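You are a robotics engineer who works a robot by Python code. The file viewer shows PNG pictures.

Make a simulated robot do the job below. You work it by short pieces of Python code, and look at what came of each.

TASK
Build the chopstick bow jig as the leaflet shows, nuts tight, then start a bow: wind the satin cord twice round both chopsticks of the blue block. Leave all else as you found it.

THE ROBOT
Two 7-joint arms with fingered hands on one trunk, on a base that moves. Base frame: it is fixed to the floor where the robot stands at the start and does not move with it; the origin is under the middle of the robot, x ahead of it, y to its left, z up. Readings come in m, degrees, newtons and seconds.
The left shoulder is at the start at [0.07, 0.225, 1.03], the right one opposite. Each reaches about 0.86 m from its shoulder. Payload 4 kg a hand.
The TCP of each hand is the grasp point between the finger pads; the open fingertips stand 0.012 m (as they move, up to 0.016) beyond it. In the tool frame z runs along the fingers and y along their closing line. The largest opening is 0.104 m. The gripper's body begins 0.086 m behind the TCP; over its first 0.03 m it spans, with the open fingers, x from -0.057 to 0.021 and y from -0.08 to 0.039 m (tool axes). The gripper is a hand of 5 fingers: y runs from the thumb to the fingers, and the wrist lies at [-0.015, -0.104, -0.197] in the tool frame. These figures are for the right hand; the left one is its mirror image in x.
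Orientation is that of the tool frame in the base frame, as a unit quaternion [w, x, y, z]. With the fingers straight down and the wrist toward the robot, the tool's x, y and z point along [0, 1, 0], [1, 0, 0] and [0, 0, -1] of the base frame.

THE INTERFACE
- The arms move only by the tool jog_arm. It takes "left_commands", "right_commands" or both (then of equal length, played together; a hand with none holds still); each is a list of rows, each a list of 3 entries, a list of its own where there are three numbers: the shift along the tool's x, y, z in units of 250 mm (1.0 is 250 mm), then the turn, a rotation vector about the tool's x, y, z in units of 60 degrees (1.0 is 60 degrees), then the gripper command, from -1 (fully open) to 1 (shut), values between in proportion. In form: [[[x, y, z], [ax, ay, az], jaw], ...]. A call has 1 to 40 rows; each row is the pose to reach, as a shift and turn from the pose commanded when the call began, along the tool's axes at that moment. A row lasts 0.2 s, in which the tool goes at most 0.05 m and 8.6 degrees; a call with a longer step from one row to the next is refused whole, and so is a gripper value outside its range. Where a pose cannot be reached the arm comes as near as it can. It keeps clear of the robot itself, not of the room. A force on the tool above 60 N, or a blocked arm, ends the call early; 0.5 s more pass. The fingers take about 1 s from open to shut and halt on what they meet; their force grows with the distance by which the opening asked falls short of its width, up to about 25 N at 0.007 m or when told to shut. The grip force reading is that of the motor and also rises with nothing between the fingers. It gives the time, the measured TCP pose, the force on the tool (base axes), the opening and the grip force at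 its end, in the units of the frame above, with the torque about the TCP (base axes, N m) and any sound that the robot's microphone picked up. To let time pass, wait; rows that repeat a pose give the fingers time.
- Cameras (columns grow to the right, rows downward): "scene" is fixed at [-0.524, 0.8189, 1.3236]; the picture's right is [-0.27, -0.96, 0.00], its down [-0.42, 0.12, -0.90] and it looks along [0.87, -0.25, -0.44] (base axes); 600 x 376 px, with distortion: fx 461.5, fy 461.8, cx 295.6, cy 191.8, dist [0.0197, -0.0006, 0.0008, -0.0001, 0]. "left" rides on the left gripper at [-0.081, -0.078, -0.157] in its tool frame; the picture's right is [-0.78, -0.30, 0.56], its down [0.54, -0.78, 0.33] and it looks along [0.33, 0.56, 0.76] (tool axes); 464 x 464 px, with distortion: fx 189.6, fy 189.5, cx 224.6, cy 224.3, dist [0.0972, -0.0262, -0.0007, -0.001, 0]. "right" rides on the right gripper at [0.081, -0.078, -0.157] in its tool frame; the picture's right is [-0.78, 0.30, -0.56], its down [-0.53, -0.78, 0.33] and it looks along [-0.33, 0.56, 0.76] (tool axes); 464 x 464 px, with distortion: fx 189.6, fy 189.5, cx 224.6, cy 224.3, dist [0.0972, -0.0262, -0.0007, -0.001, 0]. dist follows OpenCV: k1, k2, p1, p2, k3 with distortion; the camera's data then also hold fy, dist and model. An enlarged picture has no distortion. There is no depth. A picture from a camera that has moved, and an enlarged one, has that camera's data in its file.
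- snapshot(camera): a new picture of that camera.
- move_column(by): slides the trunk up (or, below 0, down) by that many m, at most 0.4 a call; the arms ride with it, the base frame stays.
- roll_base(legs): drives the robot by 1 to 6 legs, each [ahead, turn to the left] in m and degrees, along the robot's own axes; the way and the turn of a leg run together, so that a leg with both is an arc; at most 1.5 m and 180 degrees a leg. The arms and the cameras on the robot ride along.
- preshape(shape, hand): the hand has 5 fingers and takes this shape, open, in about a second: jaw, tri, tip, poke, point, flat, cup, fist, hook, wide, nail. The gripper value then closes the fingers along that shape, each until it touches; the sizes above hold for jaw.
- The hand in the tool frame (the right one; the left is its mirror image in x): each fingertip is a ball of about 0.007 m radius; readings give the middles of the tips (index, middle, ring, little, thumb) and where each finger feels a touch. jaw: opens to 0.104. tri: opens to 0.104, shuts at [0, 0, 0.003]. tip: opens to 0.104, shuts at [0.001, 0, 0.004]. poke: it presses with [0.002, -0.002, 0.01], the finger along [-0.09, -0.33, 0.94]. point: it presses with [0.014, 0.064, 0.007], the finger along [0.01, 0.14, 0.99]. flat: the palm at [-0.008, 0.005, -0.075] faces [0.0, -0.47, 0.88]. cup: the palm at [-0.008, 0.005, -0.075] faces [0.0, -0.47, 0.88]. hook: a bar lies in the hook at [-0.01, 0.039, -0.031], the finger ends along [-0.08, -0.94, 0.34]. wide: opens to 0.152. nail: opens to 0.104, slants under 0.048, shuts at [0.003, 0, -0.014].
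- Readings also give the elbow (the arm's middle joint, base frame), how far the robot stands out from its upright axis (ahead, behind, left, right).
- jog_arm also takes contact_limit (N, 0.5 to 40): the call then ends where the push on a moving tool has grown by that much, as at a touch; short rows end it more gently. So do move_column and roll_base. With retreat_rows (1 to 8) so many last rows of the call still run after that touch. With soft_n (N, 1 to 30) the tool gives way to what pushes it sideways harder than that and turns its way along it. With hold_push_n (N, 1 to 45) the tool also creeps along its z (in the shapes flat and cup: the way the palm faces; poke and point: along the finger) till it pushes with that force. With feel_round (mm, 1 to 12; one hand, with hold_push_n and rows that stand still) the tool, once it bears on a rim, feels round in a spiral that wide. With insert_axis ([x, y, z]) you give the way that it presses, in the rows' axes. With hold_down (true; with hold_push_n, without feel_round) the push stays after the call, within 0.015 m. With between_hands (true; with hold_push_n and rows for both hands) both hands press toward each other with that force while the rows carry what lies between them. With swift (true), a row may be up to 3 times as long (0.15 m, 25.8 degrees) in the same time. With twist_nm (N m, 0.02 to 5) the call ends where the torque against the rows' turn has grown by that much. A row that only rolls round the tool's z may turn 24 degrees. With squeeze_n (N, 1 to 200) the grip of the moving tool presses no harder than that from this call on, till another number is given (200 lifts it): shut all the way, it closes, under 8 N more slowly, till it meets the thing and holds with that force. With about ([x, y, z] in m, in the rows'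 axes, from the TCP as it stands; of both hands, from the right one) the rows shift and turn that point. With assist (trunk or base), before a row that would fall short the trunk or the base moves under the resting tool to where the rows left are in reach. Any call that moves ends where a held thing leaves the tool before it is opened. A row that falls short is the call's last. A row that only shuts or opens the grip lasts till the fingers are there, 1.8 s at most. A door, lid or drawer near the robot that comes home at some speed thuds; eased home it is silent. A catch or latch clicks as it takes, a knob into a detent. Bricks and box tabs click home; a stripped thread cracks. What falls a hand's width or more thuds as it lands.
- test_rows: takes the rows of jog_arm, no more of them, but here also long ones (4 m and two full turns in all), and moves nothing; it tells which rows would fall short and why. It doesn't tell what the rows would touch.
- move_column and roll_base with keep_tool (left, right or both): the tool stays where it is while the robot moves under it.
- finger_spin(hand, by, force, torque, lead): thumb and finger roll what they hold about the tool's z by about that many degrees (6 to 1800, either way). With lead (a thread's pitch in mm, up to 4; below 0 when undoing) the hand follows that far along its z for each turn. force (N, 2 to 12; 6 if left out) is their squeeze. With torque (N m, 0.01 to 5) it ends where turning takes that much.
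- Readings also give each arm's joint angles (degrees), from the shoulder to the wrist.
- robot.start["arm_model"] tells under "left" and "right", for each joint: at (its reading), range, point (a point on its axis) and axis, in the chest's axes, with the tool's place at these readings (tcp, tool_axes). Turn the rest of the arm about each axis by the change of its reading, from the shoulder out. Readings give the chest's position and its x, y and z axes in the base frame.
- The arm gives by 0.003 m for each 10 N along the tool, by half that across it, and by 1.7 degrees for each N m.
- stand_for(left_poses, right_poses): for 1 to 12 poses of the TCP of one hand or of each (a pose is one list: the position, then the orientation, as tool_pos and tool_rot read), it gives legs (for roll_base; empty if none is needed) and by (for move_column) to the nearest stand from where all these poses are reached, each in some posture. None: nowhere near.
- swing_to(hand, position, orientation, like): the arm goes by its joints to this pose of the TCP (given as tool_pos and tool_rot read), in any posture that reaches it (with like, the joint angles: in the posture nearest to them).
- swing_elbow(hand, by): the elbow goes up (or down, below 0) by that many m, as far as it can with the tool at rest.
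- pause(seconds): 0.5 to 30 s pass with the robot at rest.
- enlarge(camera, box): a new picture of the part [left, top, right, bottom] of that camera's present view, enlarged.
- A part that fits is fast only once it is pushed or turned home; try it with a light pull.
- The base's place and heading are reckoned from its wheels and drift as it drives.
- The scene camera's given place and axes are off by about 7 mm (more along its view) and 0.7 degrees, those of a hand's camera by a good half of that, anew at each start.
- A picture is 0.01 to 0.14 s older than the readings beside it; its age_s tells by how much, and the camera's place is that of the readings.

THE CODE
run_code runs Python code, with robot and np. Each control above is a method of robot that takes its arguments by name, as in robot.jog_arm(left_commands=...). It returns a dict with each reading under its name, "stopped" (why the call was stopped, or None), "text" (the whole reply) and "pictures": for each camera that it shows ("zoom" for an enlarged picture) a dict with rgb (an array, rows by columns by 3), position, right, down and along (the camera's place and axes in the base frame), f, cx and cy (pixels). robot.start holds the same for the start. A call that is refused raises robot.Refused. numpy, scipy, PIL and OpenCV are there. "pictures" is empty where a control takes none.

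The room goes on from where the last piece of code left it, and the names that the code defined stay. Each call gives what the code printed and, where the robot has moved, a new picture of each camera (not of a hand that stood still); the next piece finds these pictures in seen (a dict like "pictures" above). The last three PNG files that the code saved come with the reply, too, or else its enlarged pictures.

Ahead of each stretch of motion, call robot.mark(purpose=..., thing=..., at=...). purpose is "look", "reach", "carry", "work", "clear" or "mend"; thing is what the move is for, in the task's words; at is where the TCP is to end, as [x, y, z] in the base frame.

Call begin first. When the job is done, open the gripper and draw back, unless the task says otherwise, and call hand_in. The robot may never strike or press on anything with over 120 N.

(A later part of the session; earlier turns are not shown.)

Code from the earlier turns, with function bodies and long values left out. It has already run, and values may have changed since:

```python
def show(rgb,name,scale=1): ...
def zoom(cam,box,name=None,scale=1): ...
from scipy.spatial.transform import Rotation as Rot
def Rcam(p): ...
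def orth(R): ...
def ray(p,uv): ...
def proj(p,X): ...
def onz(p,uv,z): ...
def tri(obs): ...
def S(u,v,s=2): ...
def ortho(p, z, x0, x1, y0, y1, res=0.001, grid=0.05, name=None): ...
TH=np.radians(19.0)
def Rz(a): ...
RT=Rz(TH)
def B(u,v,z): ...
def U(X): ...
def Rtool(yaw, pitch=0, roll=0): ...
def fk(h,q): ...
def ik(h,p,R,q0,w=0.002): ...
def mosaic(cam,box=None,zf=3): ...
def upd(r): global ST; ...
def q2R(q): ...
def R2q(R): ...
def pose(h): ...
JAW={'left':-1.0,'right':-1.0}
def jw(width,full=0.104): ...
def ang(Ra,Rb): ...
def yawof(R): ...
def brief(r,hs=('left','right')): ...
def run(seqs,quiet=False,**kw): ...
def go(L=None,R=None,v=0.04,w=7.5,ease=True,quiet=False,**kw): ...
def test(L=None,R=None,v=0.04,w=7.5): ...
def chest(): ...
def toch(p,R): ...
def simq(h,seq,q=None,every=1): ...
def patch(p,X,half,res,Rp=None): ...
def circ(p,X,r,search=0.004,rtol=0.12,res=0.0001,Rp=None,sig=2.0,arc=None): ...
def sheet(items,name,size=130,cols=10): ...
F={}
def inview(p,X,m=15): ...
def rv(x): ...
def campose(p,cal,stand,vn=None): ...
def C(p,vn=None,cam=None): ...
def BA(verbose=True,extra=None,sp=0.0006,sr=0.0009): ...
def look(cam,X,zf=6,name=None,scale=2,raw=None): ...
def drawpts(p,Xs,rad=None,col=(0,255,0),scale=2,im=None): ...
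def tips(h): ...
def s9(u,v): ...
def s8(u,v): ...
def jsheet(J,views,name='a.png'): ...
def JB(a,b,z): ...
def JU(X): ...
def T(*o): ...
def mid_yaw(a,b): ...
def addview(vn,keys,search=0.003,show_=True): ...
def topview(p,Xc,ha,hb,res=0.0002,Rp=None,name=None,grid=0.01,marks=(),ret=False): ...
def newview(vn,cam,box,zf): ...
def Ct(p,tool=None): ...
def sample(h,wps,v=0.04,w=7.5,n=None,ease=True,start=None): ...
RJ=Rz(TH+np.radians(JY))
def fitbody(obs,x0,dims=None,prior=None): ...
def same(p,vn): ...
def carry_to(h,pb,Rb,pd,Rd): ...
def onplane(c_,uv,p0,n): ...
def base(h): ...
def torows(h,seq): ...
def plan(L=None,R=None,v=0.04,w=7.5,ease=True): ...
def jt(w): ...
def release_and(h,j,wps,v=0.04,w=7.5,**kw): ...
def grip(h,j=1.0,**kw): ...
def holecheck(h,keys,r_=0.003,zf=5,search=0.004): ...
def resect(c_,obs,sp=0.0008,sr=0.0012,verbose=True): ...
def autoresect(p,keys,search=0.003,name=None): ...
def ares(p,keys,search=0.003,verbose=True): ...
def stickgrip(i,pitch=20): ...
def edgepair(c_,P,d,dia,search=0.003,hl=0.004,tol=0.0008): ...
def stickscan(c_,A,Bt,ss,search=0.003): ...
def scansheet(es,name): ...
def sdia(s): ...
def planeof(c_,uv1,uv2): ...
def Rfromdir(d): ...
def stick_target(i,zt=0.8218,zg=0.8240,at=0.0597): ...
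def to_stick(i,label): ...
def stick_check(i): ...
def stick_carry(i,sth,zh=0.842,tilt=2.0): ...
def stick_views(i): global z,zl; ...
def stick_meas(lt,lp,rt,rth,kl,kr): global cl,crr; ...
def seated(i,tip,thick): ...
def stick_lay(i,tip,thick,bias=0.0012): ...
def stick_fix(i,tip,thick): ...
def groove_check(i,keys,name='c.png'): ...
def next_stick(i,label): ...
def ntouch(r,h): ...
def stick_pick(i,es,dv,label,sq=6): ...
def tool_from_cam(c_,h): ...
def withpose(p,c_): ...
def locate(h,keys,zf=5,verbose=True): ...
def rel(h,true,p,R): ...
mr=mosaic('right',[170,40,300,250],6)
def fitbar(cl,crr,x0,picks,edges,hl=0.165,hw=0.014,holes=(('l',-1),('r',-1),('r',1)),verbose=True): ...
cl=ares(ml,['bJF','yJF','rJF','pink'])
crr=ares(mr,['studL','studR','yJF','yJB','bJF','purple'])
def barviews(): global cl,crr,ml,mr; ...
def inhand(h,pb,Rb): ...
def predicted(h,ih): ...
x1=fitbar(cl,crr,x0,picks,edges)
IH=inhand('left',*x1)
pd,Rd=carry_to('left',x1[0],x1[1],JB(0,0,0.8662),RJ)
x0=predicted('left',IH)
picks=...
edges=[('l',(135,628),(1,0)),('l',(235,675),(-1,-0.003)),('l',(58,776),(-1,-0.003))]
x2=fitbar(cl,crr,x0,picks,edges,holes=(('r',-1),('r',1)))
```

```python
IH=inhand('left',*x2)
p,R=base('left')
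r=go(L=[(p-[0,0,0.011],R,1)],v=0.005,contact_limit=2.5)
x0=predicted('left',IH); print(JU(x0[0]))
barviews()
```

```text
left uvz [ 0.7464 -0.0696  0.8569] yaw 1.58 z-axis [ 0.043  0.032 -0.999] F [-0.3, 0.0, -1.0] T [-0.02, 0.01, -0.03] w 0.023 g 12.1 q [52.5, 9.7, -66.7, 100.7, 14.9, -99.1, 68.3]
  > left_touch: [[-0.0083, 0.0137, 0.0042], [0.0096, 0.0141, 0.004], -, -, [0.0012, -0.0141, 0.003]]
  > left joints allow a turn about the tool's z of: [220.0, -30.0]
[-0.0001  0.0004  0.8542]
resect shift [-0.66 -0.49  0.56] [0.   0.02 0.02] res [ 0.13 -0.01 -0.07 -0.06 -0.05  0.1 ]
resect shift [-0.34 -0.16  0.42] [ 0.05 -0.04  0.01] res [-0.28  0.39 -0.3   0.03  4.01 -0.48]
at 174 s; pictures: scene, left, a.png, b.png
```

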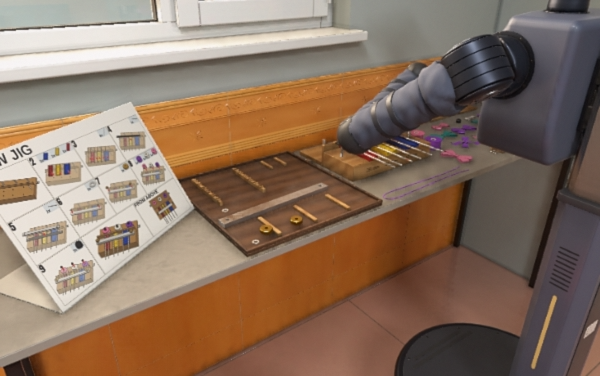

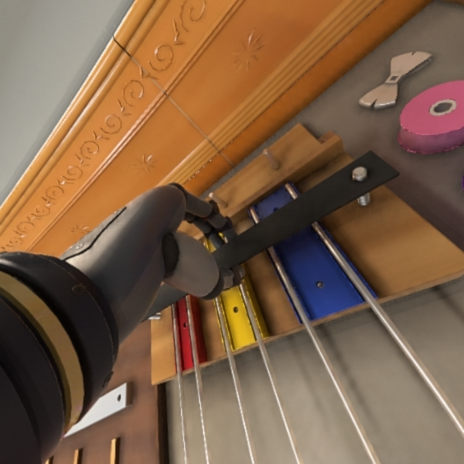

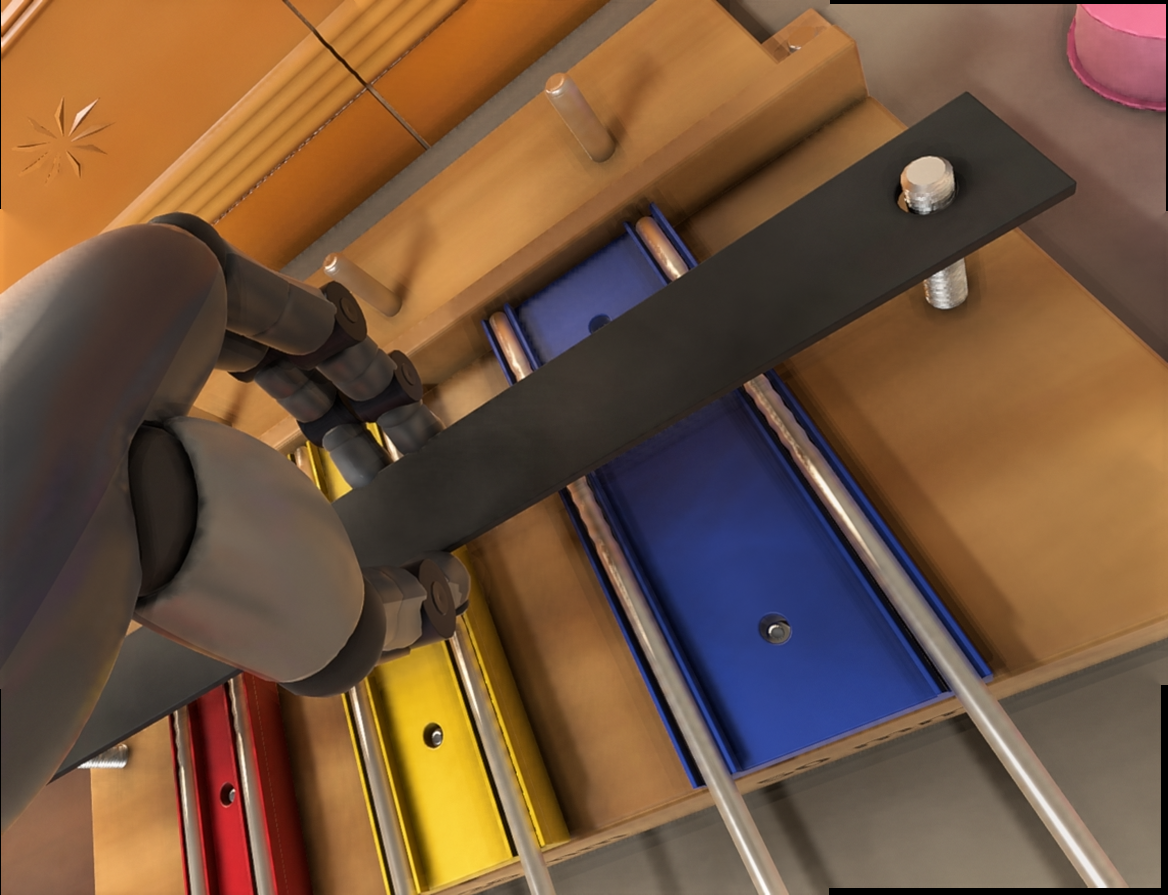

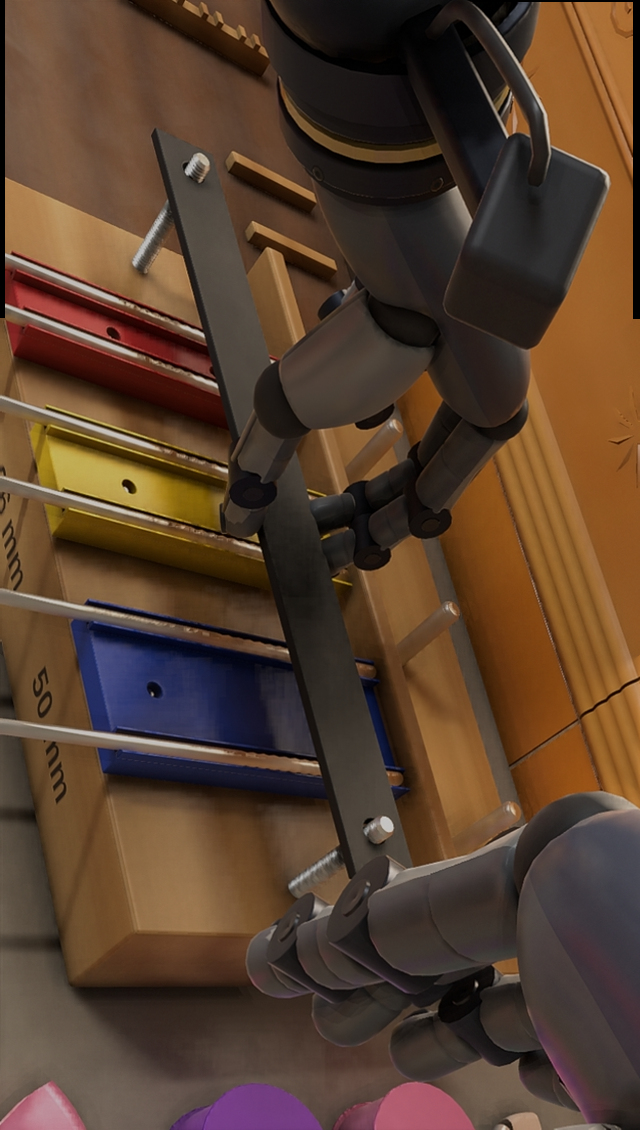

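```python
p,R=base('left')
r=go(L=[(np.r_[p[:2],0.8378],R,1)],v=0.005,contact_limit=2.5)
x0=predicted('left',IH); print(JU(x0[0]))
z=look('right',JB(0,-0.02,0.83),6,'a.png',1.5)
```

```text
left uvz [ 0.7467 -0.0702  0.8366] yaw 1.58 z-axis [ 0.042  0.031 -0.999] F [0.5, 0.3, 0.7] T [-0.02, 0.0, -0.02] w 0.022 g 11.9 q [50.9, 9.9, -67.7, 99.2, 13.4, -96.7, 68.7]
  > left_touch: [[-0.0095, 0.0134, 0.0039], [0.0093, 0.0145, 0.0036], -, -, [0.0, -0.0148, 0.0031]]
  > left joints allow a turn about the tool's z of: [200.0, -30.0]
[ 0.0002 -0.0003  0.8339]
at 176 s; pictures: scene, left, a.png
```

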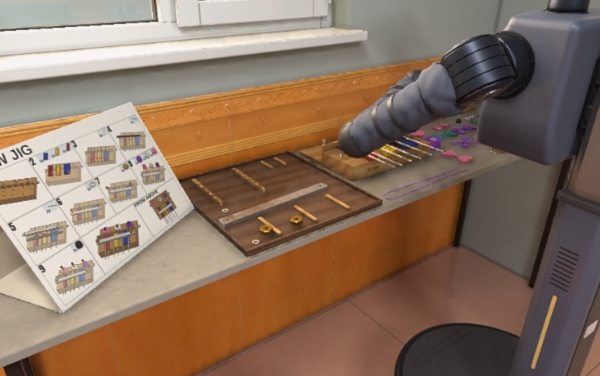

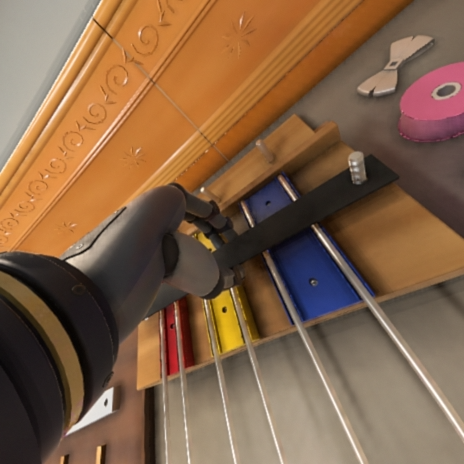

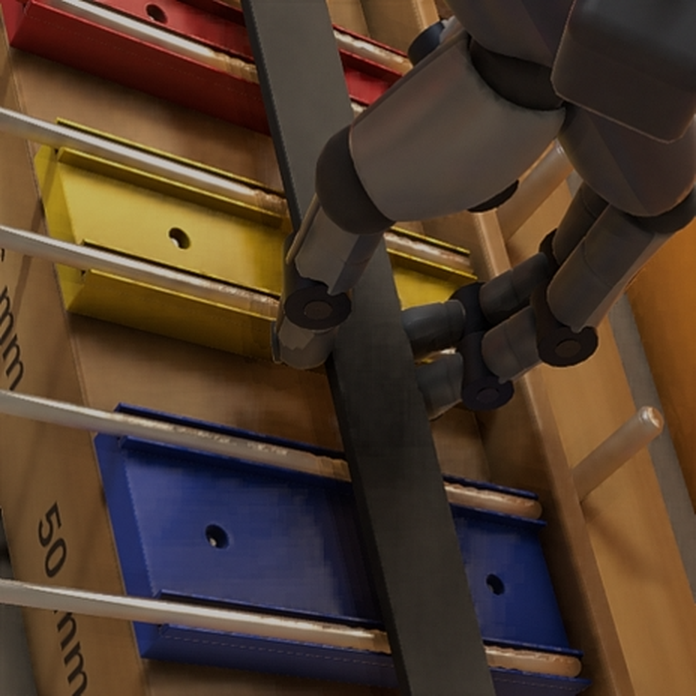

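```python
bc=(F['barR'][0]+F['barL'][0])/2; d=U(F['barL'][0])-U(F['barR'][0]); byaw=np.degrees(np.arctan2(-d[0],d[1])); print(U(bc),byaw)
p,R=base('left'); Rb_=Rtool(byaw); j=jt(0.046)
wps=[(p+[0,0,0.035],R,j),(B(0.735,0.03,0.90),Rtool(2),j),(B(0.69,0.25,0.885),Rb_,j),(np.r_[bc[:2],0.815],Rb_,j)]
JAW['left']=j; s=plan(L=wps); simq('left',s['left'],every=4); test(L=wps); JAW['left']=1
```

```text
[0.6595 0.3837 0.7792] 4.157509399662642
0 [ 52.  10. -67. 100.  15. -99.  68.] [0.55 0.22 0.96]
4 [  50.   28.  -54.  118.   26. -102.   62.] [0.52 0.33 0.97]
8 [ 35.  55. -39. 128.  36. -88.  55.] [0.42 0.45 1.  ]
12 [  6.  83. -25. 123.  44. -53.  54.] [0.31 0.51 1.1 ]
14 [ -0.  91. -28. 118.  43. -38.  57.] [0.31 0.52 1.15]
15 rows: every row is in reach
left fingertips at the last pose, as now bent (base frame): [[0.518, 0.577, 0.811], [0.511, 0.594, 0.811], [0.483, 0.599, 0.88], [0.478, 0.61, 0.885], [0.48, 0.57, 0.812]]
at 176 s; pictures: scene
```

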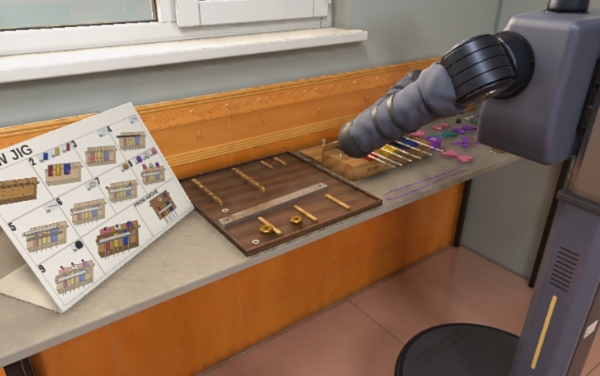

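```python
robot.mark(purpose='clear',thing='black strip',at=[float(x) for x in wps[0][0]])
p,R=base('left'); JAW['left']=j
r=run({'left':[(p,R,j)]},quiet=True)
robot.mark(purpose='reach',thing='silver bar',at=[float(x) for x in np.r_[bc[:2],0.781]])
r=go(L=wps)
z=look('right',JB(0,0,0.83),3,'a.png',2)
ml=mosaic('left',[100,100,440,400],3); show(ml['rgb'],'b.png')
```

```text
left uvz [0.6599 0.3851 0.815 ] yaw 4.00 z-axis [ 0.008  0.003 -1.   ] F [-0.1, 0.2, -0.3] T [0.0, 0.02, 0.01] w 0.047 g 0.0 q [14.5, 90.8, -42.6, 117.8, 42.4, -38.1, 57.0]
  > left joints allow a turn about the tool's z of: [10.0, -130.0]
at 181 s; pictures: scene, left, a.png, b.png
```

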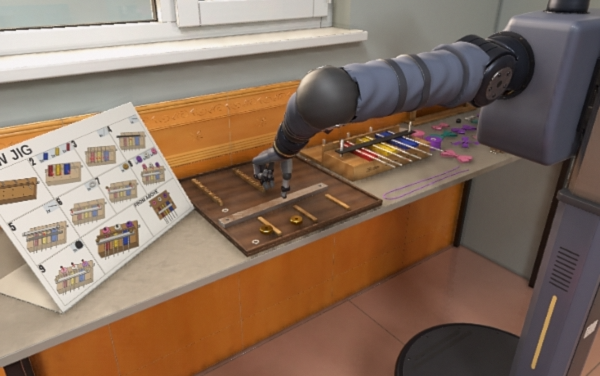

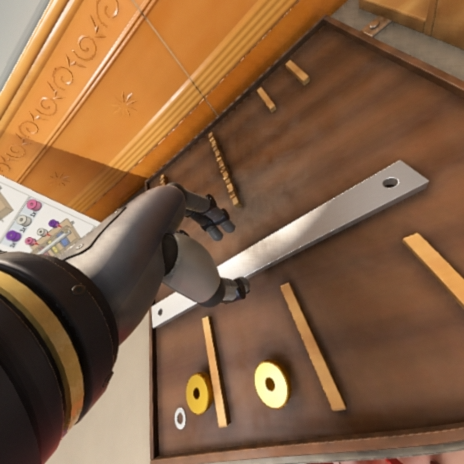

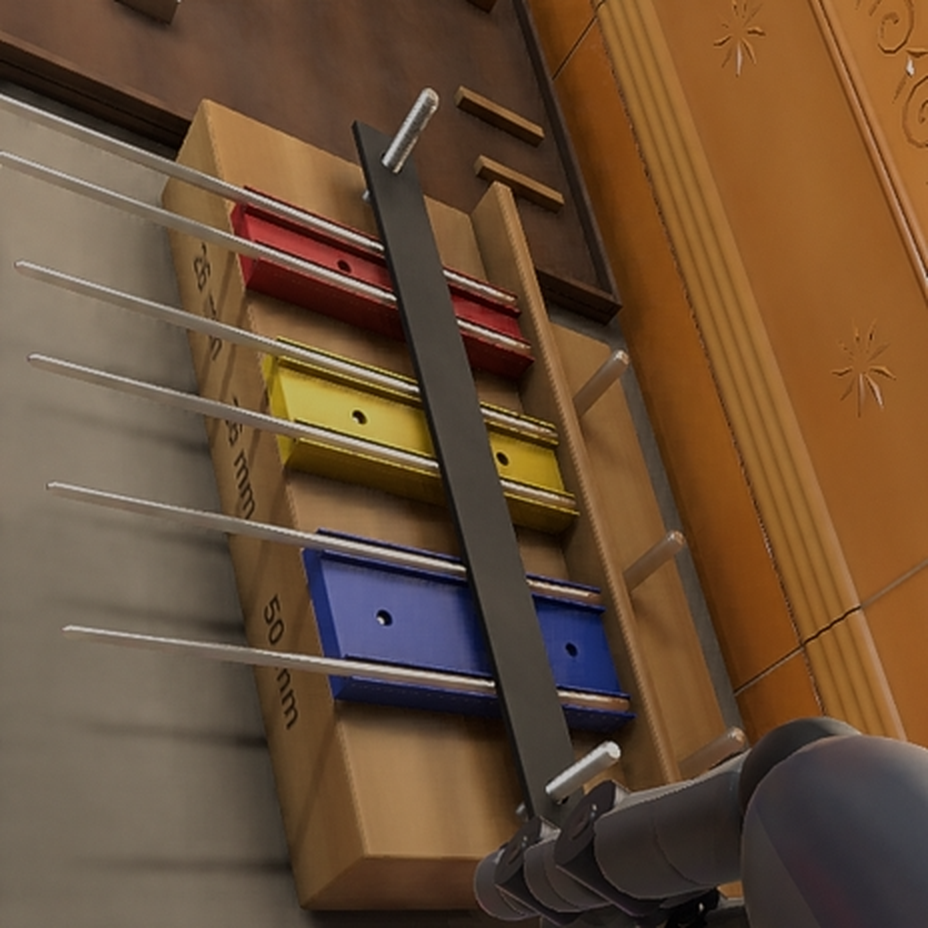

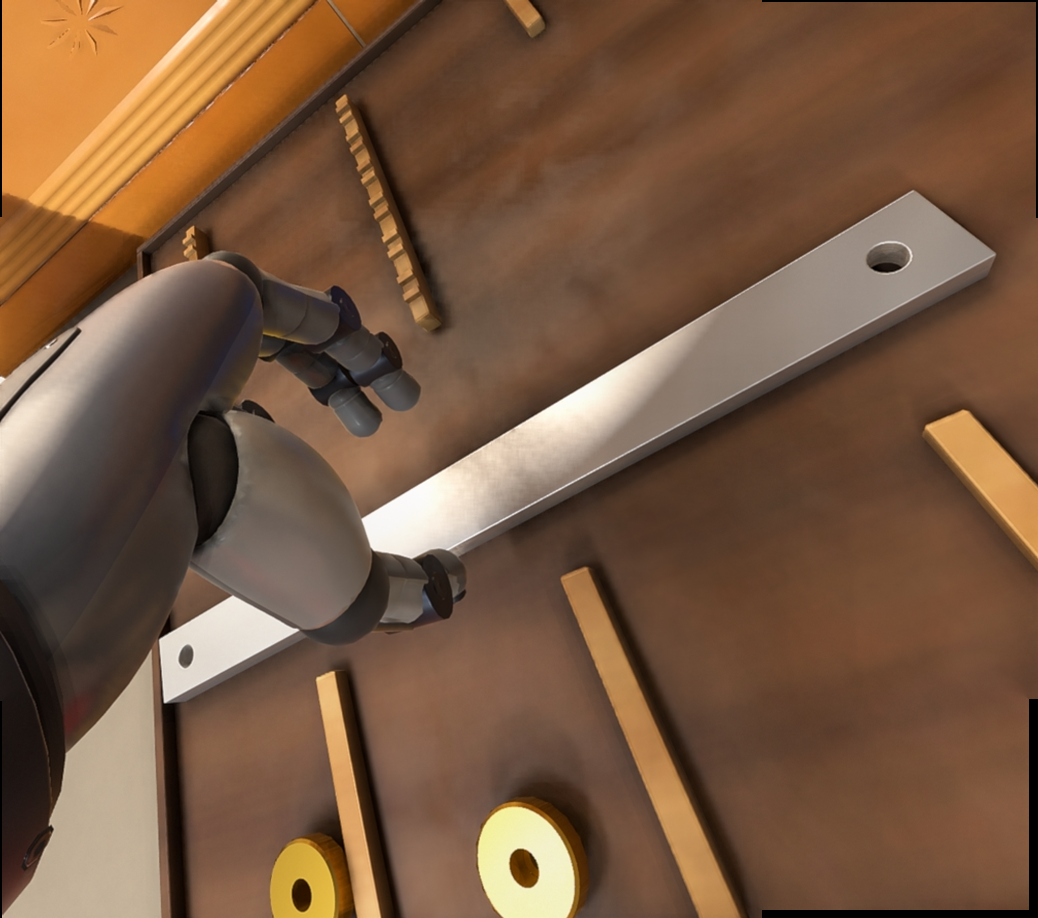

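```python
hc=holecheck('left',['barR','barL','nutR','nutL','washF'])
for k,v in hc.items(): print(k,U(v))
print([U(t) for t in tips('left')])
```

```text
barR [-0.95  0.52  0.  ] r 4.70 s 1.20
barL [-0.52 -0.19  0.  ] r 4.71 s 1.04
nutR [-0.41  0.47  0.  ] r 4.29 s 1.61
nutL [-0.2   0.05  0.  ] r 4.28 s 1.39
washF [-0.1  -0.03  0.  ] r 7.97 s 1.30
barR [0.6692 0.2366 0.7794]
barL [0.6482 0.5311 0.7789]
nutR [0.5543 0.3971 0.7823]
nutL [0.5585 0.4783 0.7823]
washF [0.5409 0.5171 0.7686]
[array([0.6912, 0.3783, 0.8116]), array([0.6905, 0.3955, 0.8117]), array([0.6506, 0.4086, 0.8707]), array([0.6483, 0.4201, 0.8774]), array([0.6282, 0.383 , 0.8117])]
at 181 s; pictures: c.png
```

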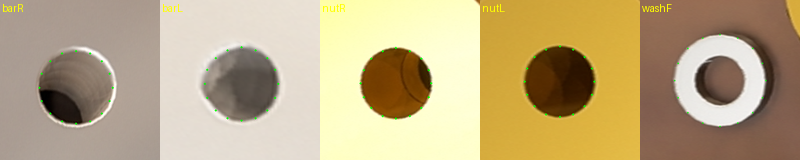

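```python
bc=(hc['barR']+hc['barL'])/2; d=U(hc['barL'])-U(hc['barR']); byaw=np.degrees(np.arctan2(-d[0],d[1]))
Rb_=Rtool(byaw); j=JAW['left']
r=go(L=[(np.r_[bc[:2],0.7800],Rb_,j)],v=0.012,contact_limit=2.0)
print([U(t) for t in tips('left')])
z=look('left',np.r_[bc[:2],0.775],4,'a.png',2)
```

```text
left uvz [0.6565 0.3822 0.7802] yaw 4.16 z-axis [ 0.002 -0.003 -1.   ] F [-0.2, -0.4, 0.4] T [0.0, -0.02, 0.03] w 0.047 g 0.0 q [12.3, 87.3, -44.5, 115.3, 36.5, -36.4, 59.8]
  > left joints allow a turn about the tool's z of: [10.0, -130.0]
[array([0.6878, 0.3754, 0.7767]), array([0.687 , 0.3926, 0.7766]), array([0.6474, 0.406 , 0.8358]), array([0.6451, 0.4176, 0.8425]), array([0.6248, 0.38  , 0.777 ])]
at 183 s; pictures: scene, left, a.png
```

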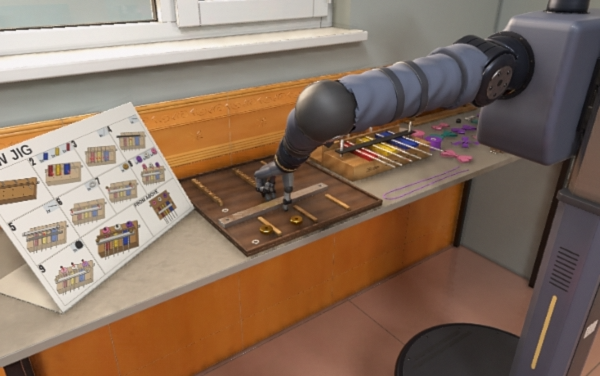

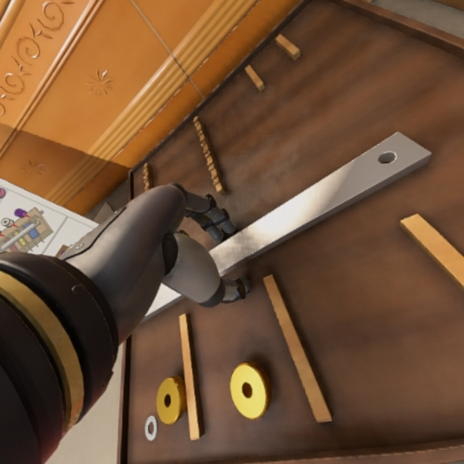

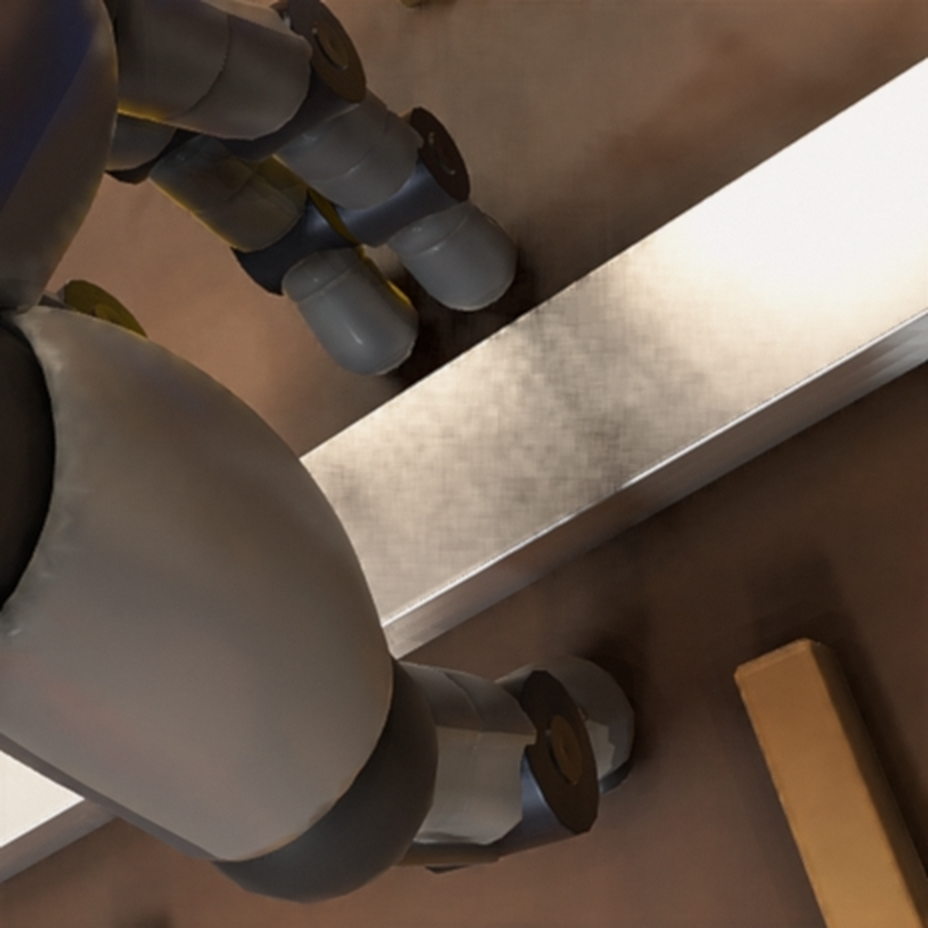

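```python
tp,c1=locate('left',['barR','nutR','nutL','washF'])
print(U(tp[0]),yawof(tp[1]),RT.T@tp[1][:,2], U((F['barR'][0]+F['barL'][0])/2))
```

```text
resect shift [-0.26  0.09  0.96] [ 0.03  0.02 -0.01] res [ 0.01  0.02  0.08 -0.05 -0.07  0.04 -0.05 -0.02]
[0.6563 0.3824 0.7812] 4.153834570697293 [ 0.0023 -0.0026 -1.    ] [0.6595 0.3837 0.7792]
at 183 s; pictures: c.png
```

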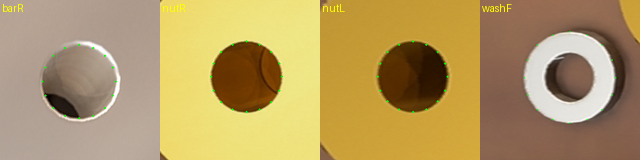

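```python
bc=(F['barR'][0]+F['barL'][0])/2
pd,Rd=rel('left',tp,np.r_[bc[:2],0.7792],Rtool(4.16))
r=go(L=[(pd,Rd,jt(0.036))],v=0.004,contact_limit=2.0)
r=grip('left',squeeze_n=25)
tp,c1=locate('left',['nutR','nutL','washF']); print(U(tp[0]))
hc=holecheck('left',['barR'])
```

```text
left uvz [0.6584 0.3858 0.7795] yaw 4.67 z-axis [-0.008  0.007 -1.   ] F [1.1, 1.8, 0.1] T [0.05, -0.06, 0.0] w 0.0295 g 11.2 q [12.8, 86.5, -44.2, 114.8, 37.3, -37.8, 58.8]
  > left_touch: [[-0.0089, 0.015, 0.0043], [0.0079, 0.0163, 0.0029], -, -, [-0.0013, -0.0119, 0.0026]]
  > left joints allow a turn about the tool's z of: [10.0, -130.0]
  > stopped in row 1 (left hand): the force on the tool changed by as much as was asked; the commanded pose now lies on the row's line, as far along as the tool got
STOPPED stopped in row 1 (left hand): the force on the tool changed by as much as was asked; the commanded pose now lies on the row's line, as far along as the tool got
left uvz [0.6583 0.3856 0.7794] yaw 4.67 z-axis [-0.006  0.005 -1.   ] F [0.6, 0.3, 0.9] T [0.03, 0.0, 0.01] w 0.0253 g 25.3 q [12.8, 86.5, -44.2, 114.8, 37.3, -37.8, 58.8]
  > left_mean force: [0.32, 1.05, 1.21]
  > left_touch: [[-0.0086, 0.0157, 0.0027], [0.0082, 0.0163, 0.0035], -, -, [-0.0002, -0.0121, 0.0014]]
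  > right_mean force: [0.11, -0.02, -0.02]
  > left joints allow a turn about the tool's z of: [10.0, -130.0]
resect shift [ 0.62 -1.07  0.36] [ 0.01 -0.    0.  ] res [ 0.17 -0.05 -0.13  0.02 -0.01 -0.01]
[0.6585 0.3844 0.7798]
barR [0.99 1.96 0.  ] r 4.68 s 1.08
at 184 s; pictures: scene, left, c.png
```

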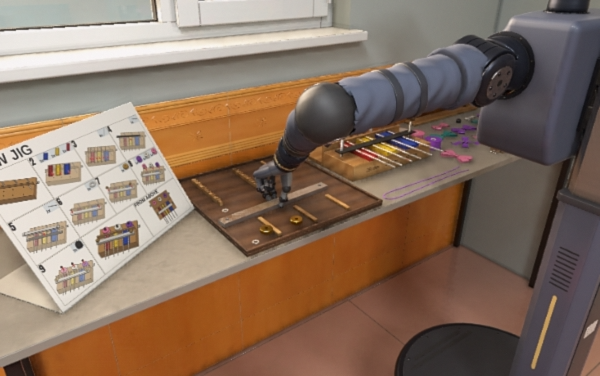

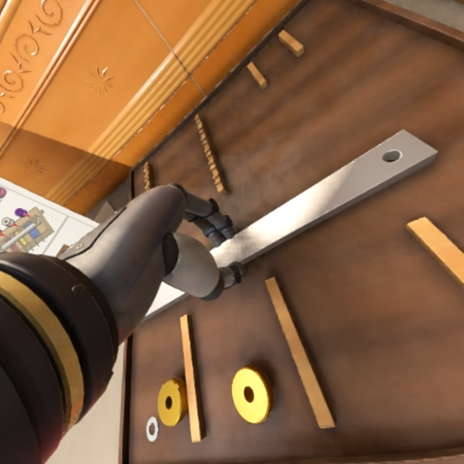

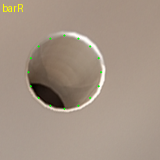

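```python
Rbar=Rz(TH+np.radians(4.4)); pb=bc+RT@[0.0003,0.0016,0.0]
IH=inhand('left',pb,Rbar); print(IH[0])
pd,Rd=carry_to('left',pb,Rbar,JB(0,0,0.878),RJ)
robot.mark(purpose='carry',thing='silver bar',at=[float(x) for x in pd-[0,0,0.038]])
p,R=base('left')
r=go(L=[(p+[0,0,0.04],R,1)],v=0.012)
x0=predicted('left',IH)
z=look('left',x0[0]+x0[1]@[0,-0.148,0],5); d=circ(Ct(z),x0[0]+x0[1]@[0,-0.148,0],0.0047,search=0.006,Rp=x0[1]); print(U(d['X']-(x0[0]+x0[1]@[0,-0.148,0])),d['r'])
z=look('scene',x0[0],4,'a.png',1.5)
```

```text
[-0.0004  0.0014  0.0002]
left uvz [0.6573 0.3833 0.8191] yaw 4.51 z-axis [-0.005  0.004 -1.   ] F [-0.1, 0.9, -3.9] T [0.0, 0.0, 0.01] w 0.0244 g 25.3 q [14.8, 91.4, -42.2, 118.5, 43.9, -39.4, 56.8]
  > left_touch: [[-0.0077, 0.0161, 0.0029], [0.0089, 0.0158, 0.003], -, -, [-0.0007, -0.0117, 0.0019]]
  > left joints allow a turn about the tool's z of: [10.0, -130.0]
[ 0.0013 -0.0002  0.    ] 0.004735478147412549
at 186 s; pictures: scene, left, a.png
```

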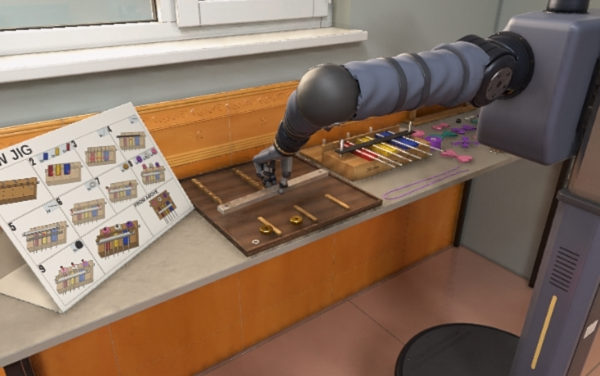

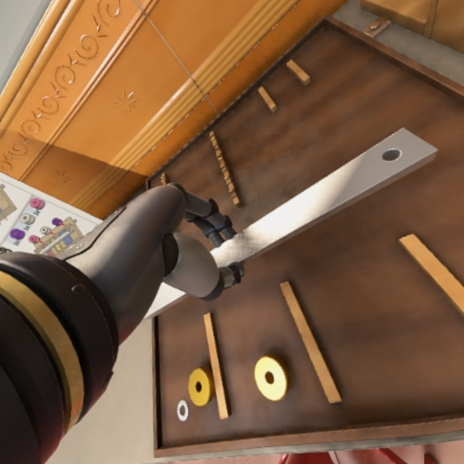

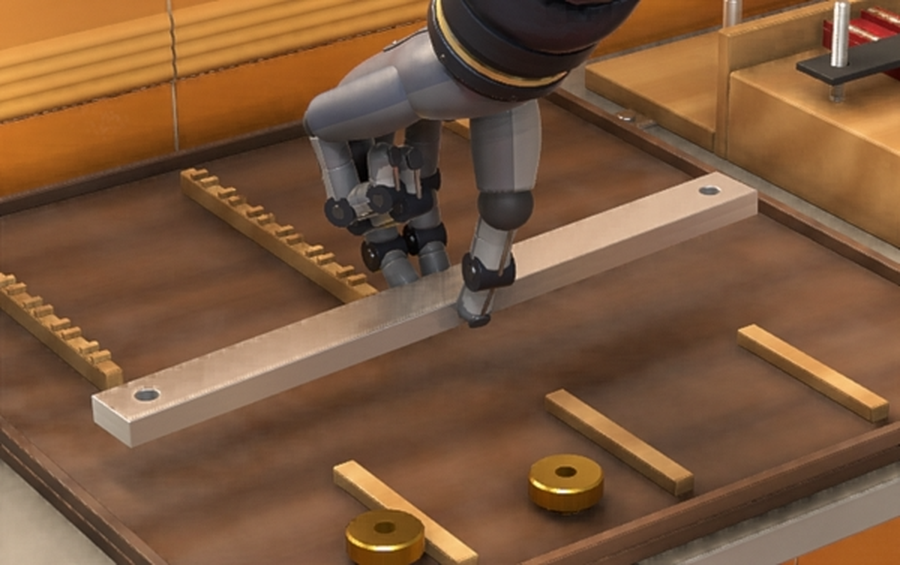

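```python
x0=predicted('left',IH); Rb2=x0[1]@rv([0,0,0.0013/0.148]); IH=inhand('left',x0[0],Rb2)
pd,Rd=carry_to('left',x0[0],Rb2,JB(0,0,0.880),RJ)
p,R=base('left')
wps=[(B(0.668,0.35,0.885),R,1),(B(0.70,0.22,0.905),Rd,1),(pd+RT@[-0.004,0.03,0.018],Rd,1),(pd,Rd,1)]
r=go(L=wps,v=0.028)
x0=predicted('left',IH); print(JU(x0[0]))
barviews()
```

```text
left uvz [ 0.7478 -0.0479  0.8817] yaw 0.95 z-axis [-0.004  0.002 -1.   ] F [0.8, 0.3, -2.2] T [-0.01, 0.03, -0.02] w 0.0243 g 24.6 q [53.0, 12.3, -61.1, 103.9, 20.0, -101.3, 64.5]
  > left_touch: [[-0.0084, 0.0162, 0.0025], [0.0091, 0.0155, 0.0029], -, -, [-0.0012, -0.0121, 0.002]]
  > left joints allow a turn about the tool's z of: [220.0, -110.0]
[ 0.0025 -0.0003  0.8815]
resect shift [-0.75  0.04  0.91] [0.01 0.02 0.12] res [-0.07 -0.68  0.13  0.15 -0.11  0.37]
resect shift [-0.19  0.44 -0.02] [ 0.    0.01 -0.  ] res [ 0.03  0.06 -0.04 -0.21 -0.01  0.09]
at 190 s; pictures: scene, left, a.png, b.png
```

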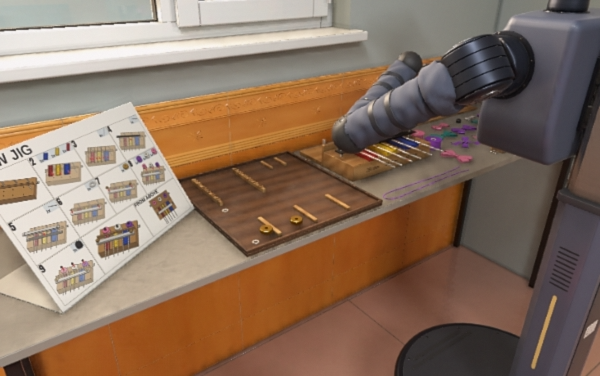

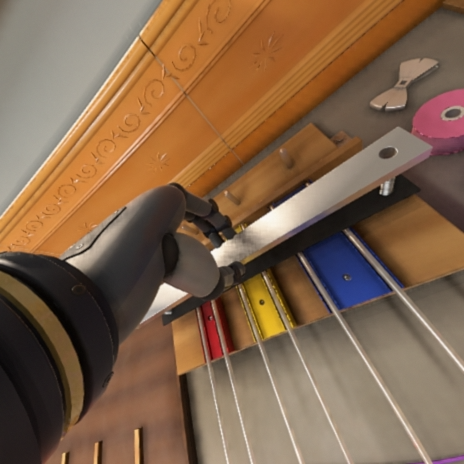

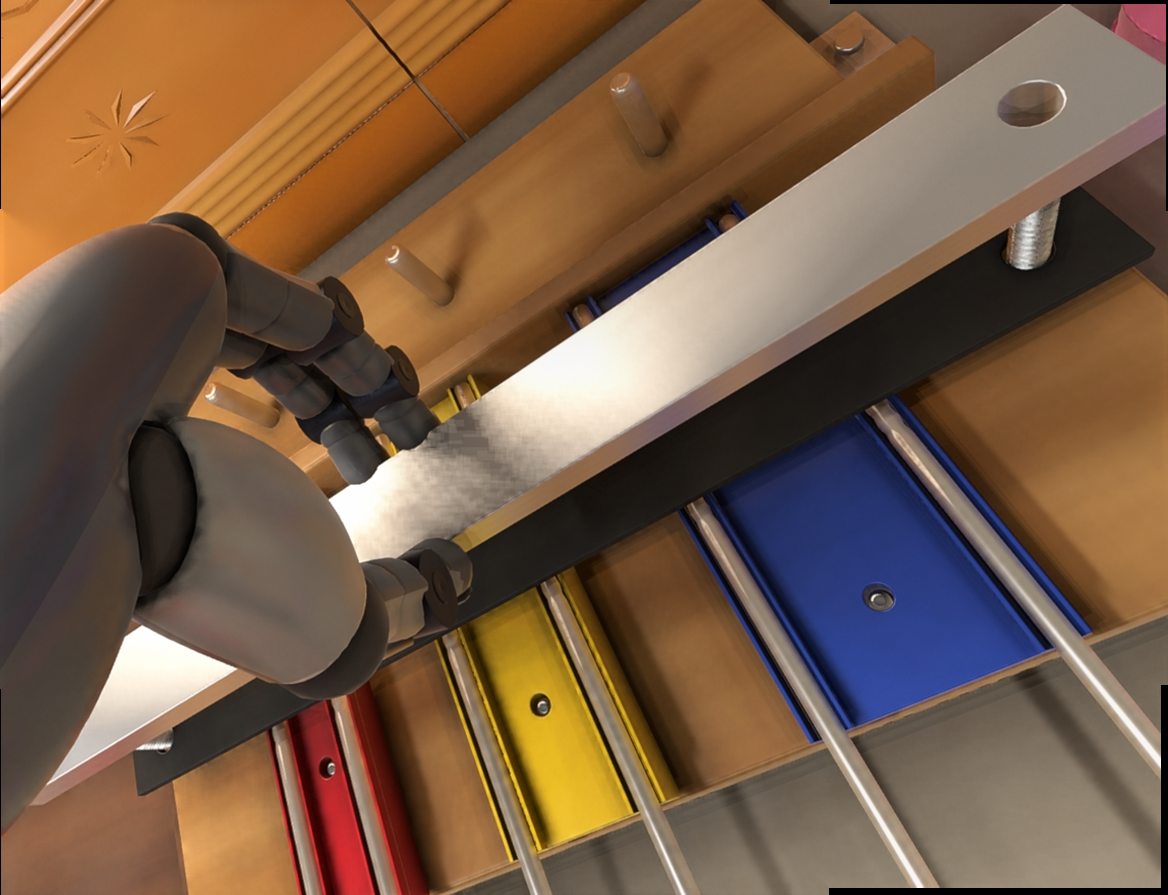

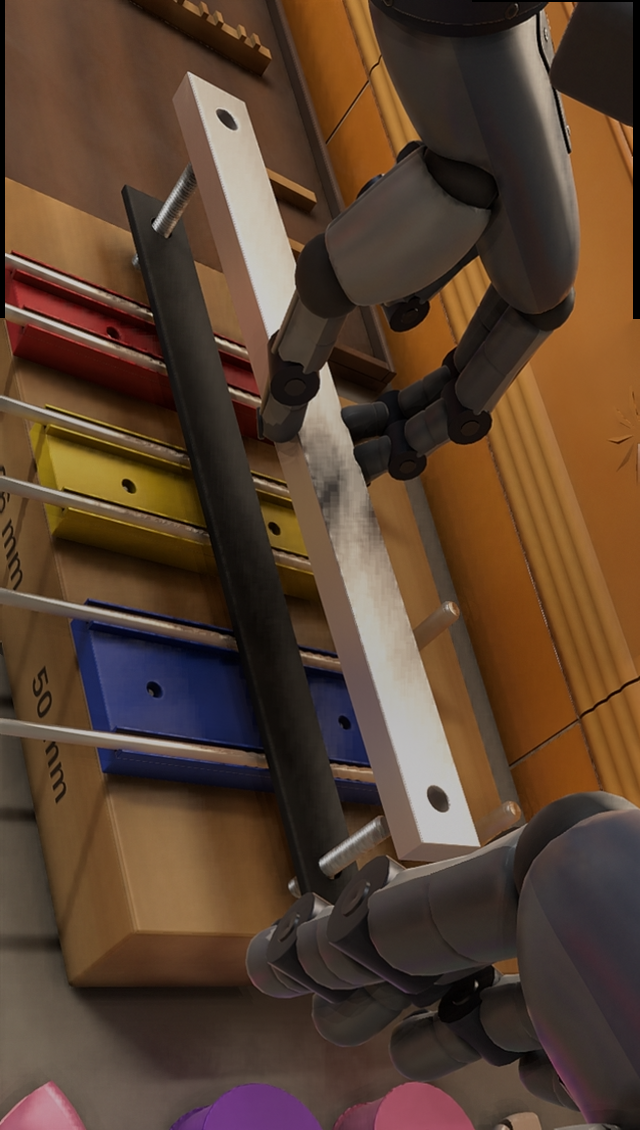

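```python
cl=ares(ml,['bJF','yJF','rJF']); crr=ares(mr,['yJF','bJF','yJB','bJB','rJF'])
picks=[('l',(1031,103),0,-1),('l',(1069,4),1,-1),('r',(227,119),0,1),('r',(438,798),0,-1),('r',(188,72),-1,1),('r',(244,102),1,1),('r',(419,842),-1,-1),('r',(478,848),1,-1)]
edges=[('l',(137,627),(1,0)),('l',(235,671),(-1,0)),('l',(60,778),(-1,0))]
x1=fitbar(cl,crr,x0,picks,edges)
```

```text
resect shift [-0.75  0.04  0.91] [0.01 0.02 0.12] res [-0.07 -0.68  0.13  0.15 -0.11  0.37]
resect shift [-0.06  1.   -0.43] [-0.01  0.   -0.  ] res [ 0.06 -0.05 -0.01 -0.18  0.11  0.   -0.16 -0.1  -0.03  0.28]
res [-0.23 -0.37 -0.4  -0.29 -0.02 -0.14  0.29  0.15  0.37 -0.19  0.1  -0.37 -0.66  0.01 -0.54  0.02  0.37  0.47  0.66]
centre [0.0026 0.0001 0.8797] rot [-0.3607 -0.5087  1.0812] holeL [-0.0002  0.148   0.8788] holeR [ 0.0054 -0.1479  0.8806]
at 190 s; pictures: c.png
```

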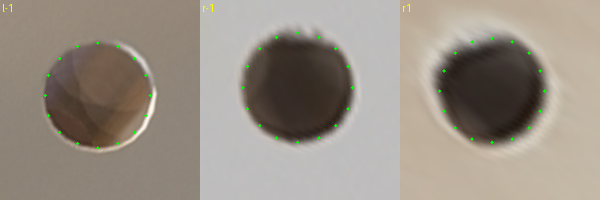

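```python
def ares2(p,keys,search=0.003,rtol=0.06,name='c.png',verbose=True):
    c_=C(p); ob=[]; items=[]
    for k in keys:
        if inview(c_,F[k][0]):
            d=circ(c_,F[k][0],F[k][1],search=search,rtol=rtol); ob.append((F[k][0],d['uv'])); items.append((k+' %.2f'%(d['r']*1e3),d['vis']))
    if name: sheet(items,name,size=200,cols=len(items))
    return resect(c_,ob,verbose=verbose)
cl=ares2(ml,['bJF','yJF','rJF'],name='a.png'); crr=ares2(mr,['yJF','bJF','yJB','bJB','rJF'],name='b.png')
x1=fitbar(cl,crr,x0,picks,edges)
```

```text
resect shift [-1.11 -0.33  1.35] [0.01 0.03 0.03] res [ 0.16 -0.06 -0.06 -0.09 -0.12  0.21]
resect shift [-0.06  1.01 -0.43] [-0.01  0.   -0.  ] res [ 0.06 -0.05 -0.01 -0.19  0.11  0.   -0.16 -0.1  -0.03  0.28]
res [-0.23 -0.39 -0.38 -0.3   0.01 -0.11  0.28  0.14  0.38 -0.17  0.07 -0.39 -0.68 -0.01 -0.43  0.03  0.26  0.4   0.56]
centre [ 0.0022 -0.0003  0.88  ] rot [-0.425  -0.4627  0.986 ] holeL [-0.0004  0.1477  0.8789] holeR [ 0.0047 -0.1482  0.8812]
at 190 s; pictures: a.png, b.png, c.png
```

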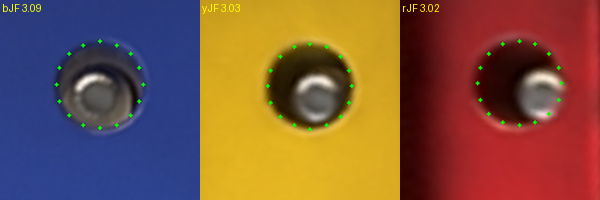

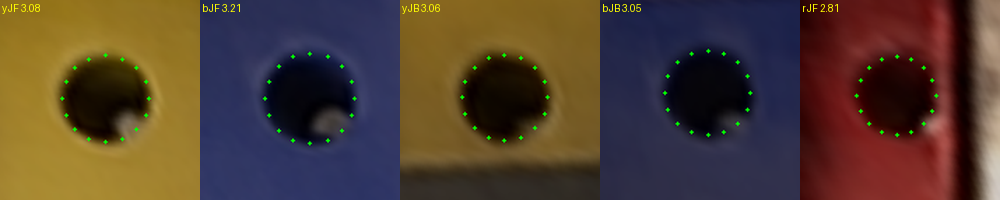

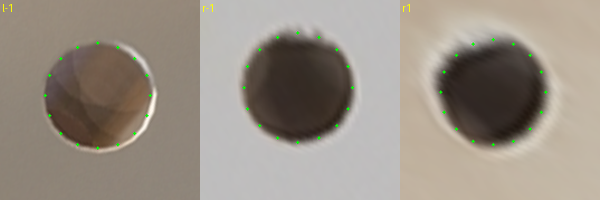

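```python
IH=inhand('left',*x1)
pd,Rd=carry_to('left',x1[0],x1[1],JB(0,0,0.8765),RJ)
r=go(L=[(pd,Rd,1)],v=0.005,contact_limit=2.5)
x0=predicted('left',IH); print(JU(x0[0]),np.degrees(Rot.from_matrix(RJ.T@x0[1]).as_rotvec()))
ml=mosaic('left',[130,120,440,350],4); show(ml['rgb'],'a.png',1)
mr=mosaic('right',[185,50,290,240],6); show(mr['rgb'],'b.png',1)
cl=ares2(ml,['bJF','yJF','rJF'],name=None); crr=ares2(mr,['yJF','bJF','yJB','bJB'],name=None)
x2=fitbar(cl,crr,x0,[],[])
```

```text
left uvz [ 0.744  -0.0462  0.8778] yaw -0.03 z-axis [-0.011  0.009 -1.   ] F [0.8, 0.2, -3.1] T [0.03, 0.01, -0.02] w 0.0243 g 25.0 q [52.7, 12.7, -61.3, 104.1, 20.4, -100.8, 63.8]
  > left_touch: [[-0.0077, 0.0161, 0.003], [0.0093, 0.0155, 0.0027], -, -, [-0.0005, -0.012, 0.0018]]
  > left joints allow a turn about the tool's z of: [220.0, -110.0]
[-0.0016  0.0014  0.8761] [-0.0221 -0.0405 -0.    ]
resect shift [-0.89  0.05  0.28] [0.   0.02 0.03] res [ 0.03 -0.04 -0.08 -0.09  0.03  0.2 ]
resect shift [-0.4  -0.45  0.74] [-0.    0.01 -0.01] res [-0.06 -0.1  -0.18 -0.49 -0.29 -0.05  1.52  3.02]
res [-0.23 -1.1  -1.12 -0.23 -0.    0.  ]
centre [-0.0001  0.0001  0.8766] rot [ 0.2282 -0.0405  0.0639] holeL [-0.0003  0.1481  0.8772] holeR [ 0.     -0.1479  0.876 ]
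at 191 s; pictures: scene, left, a.png, b.png, c.png
```

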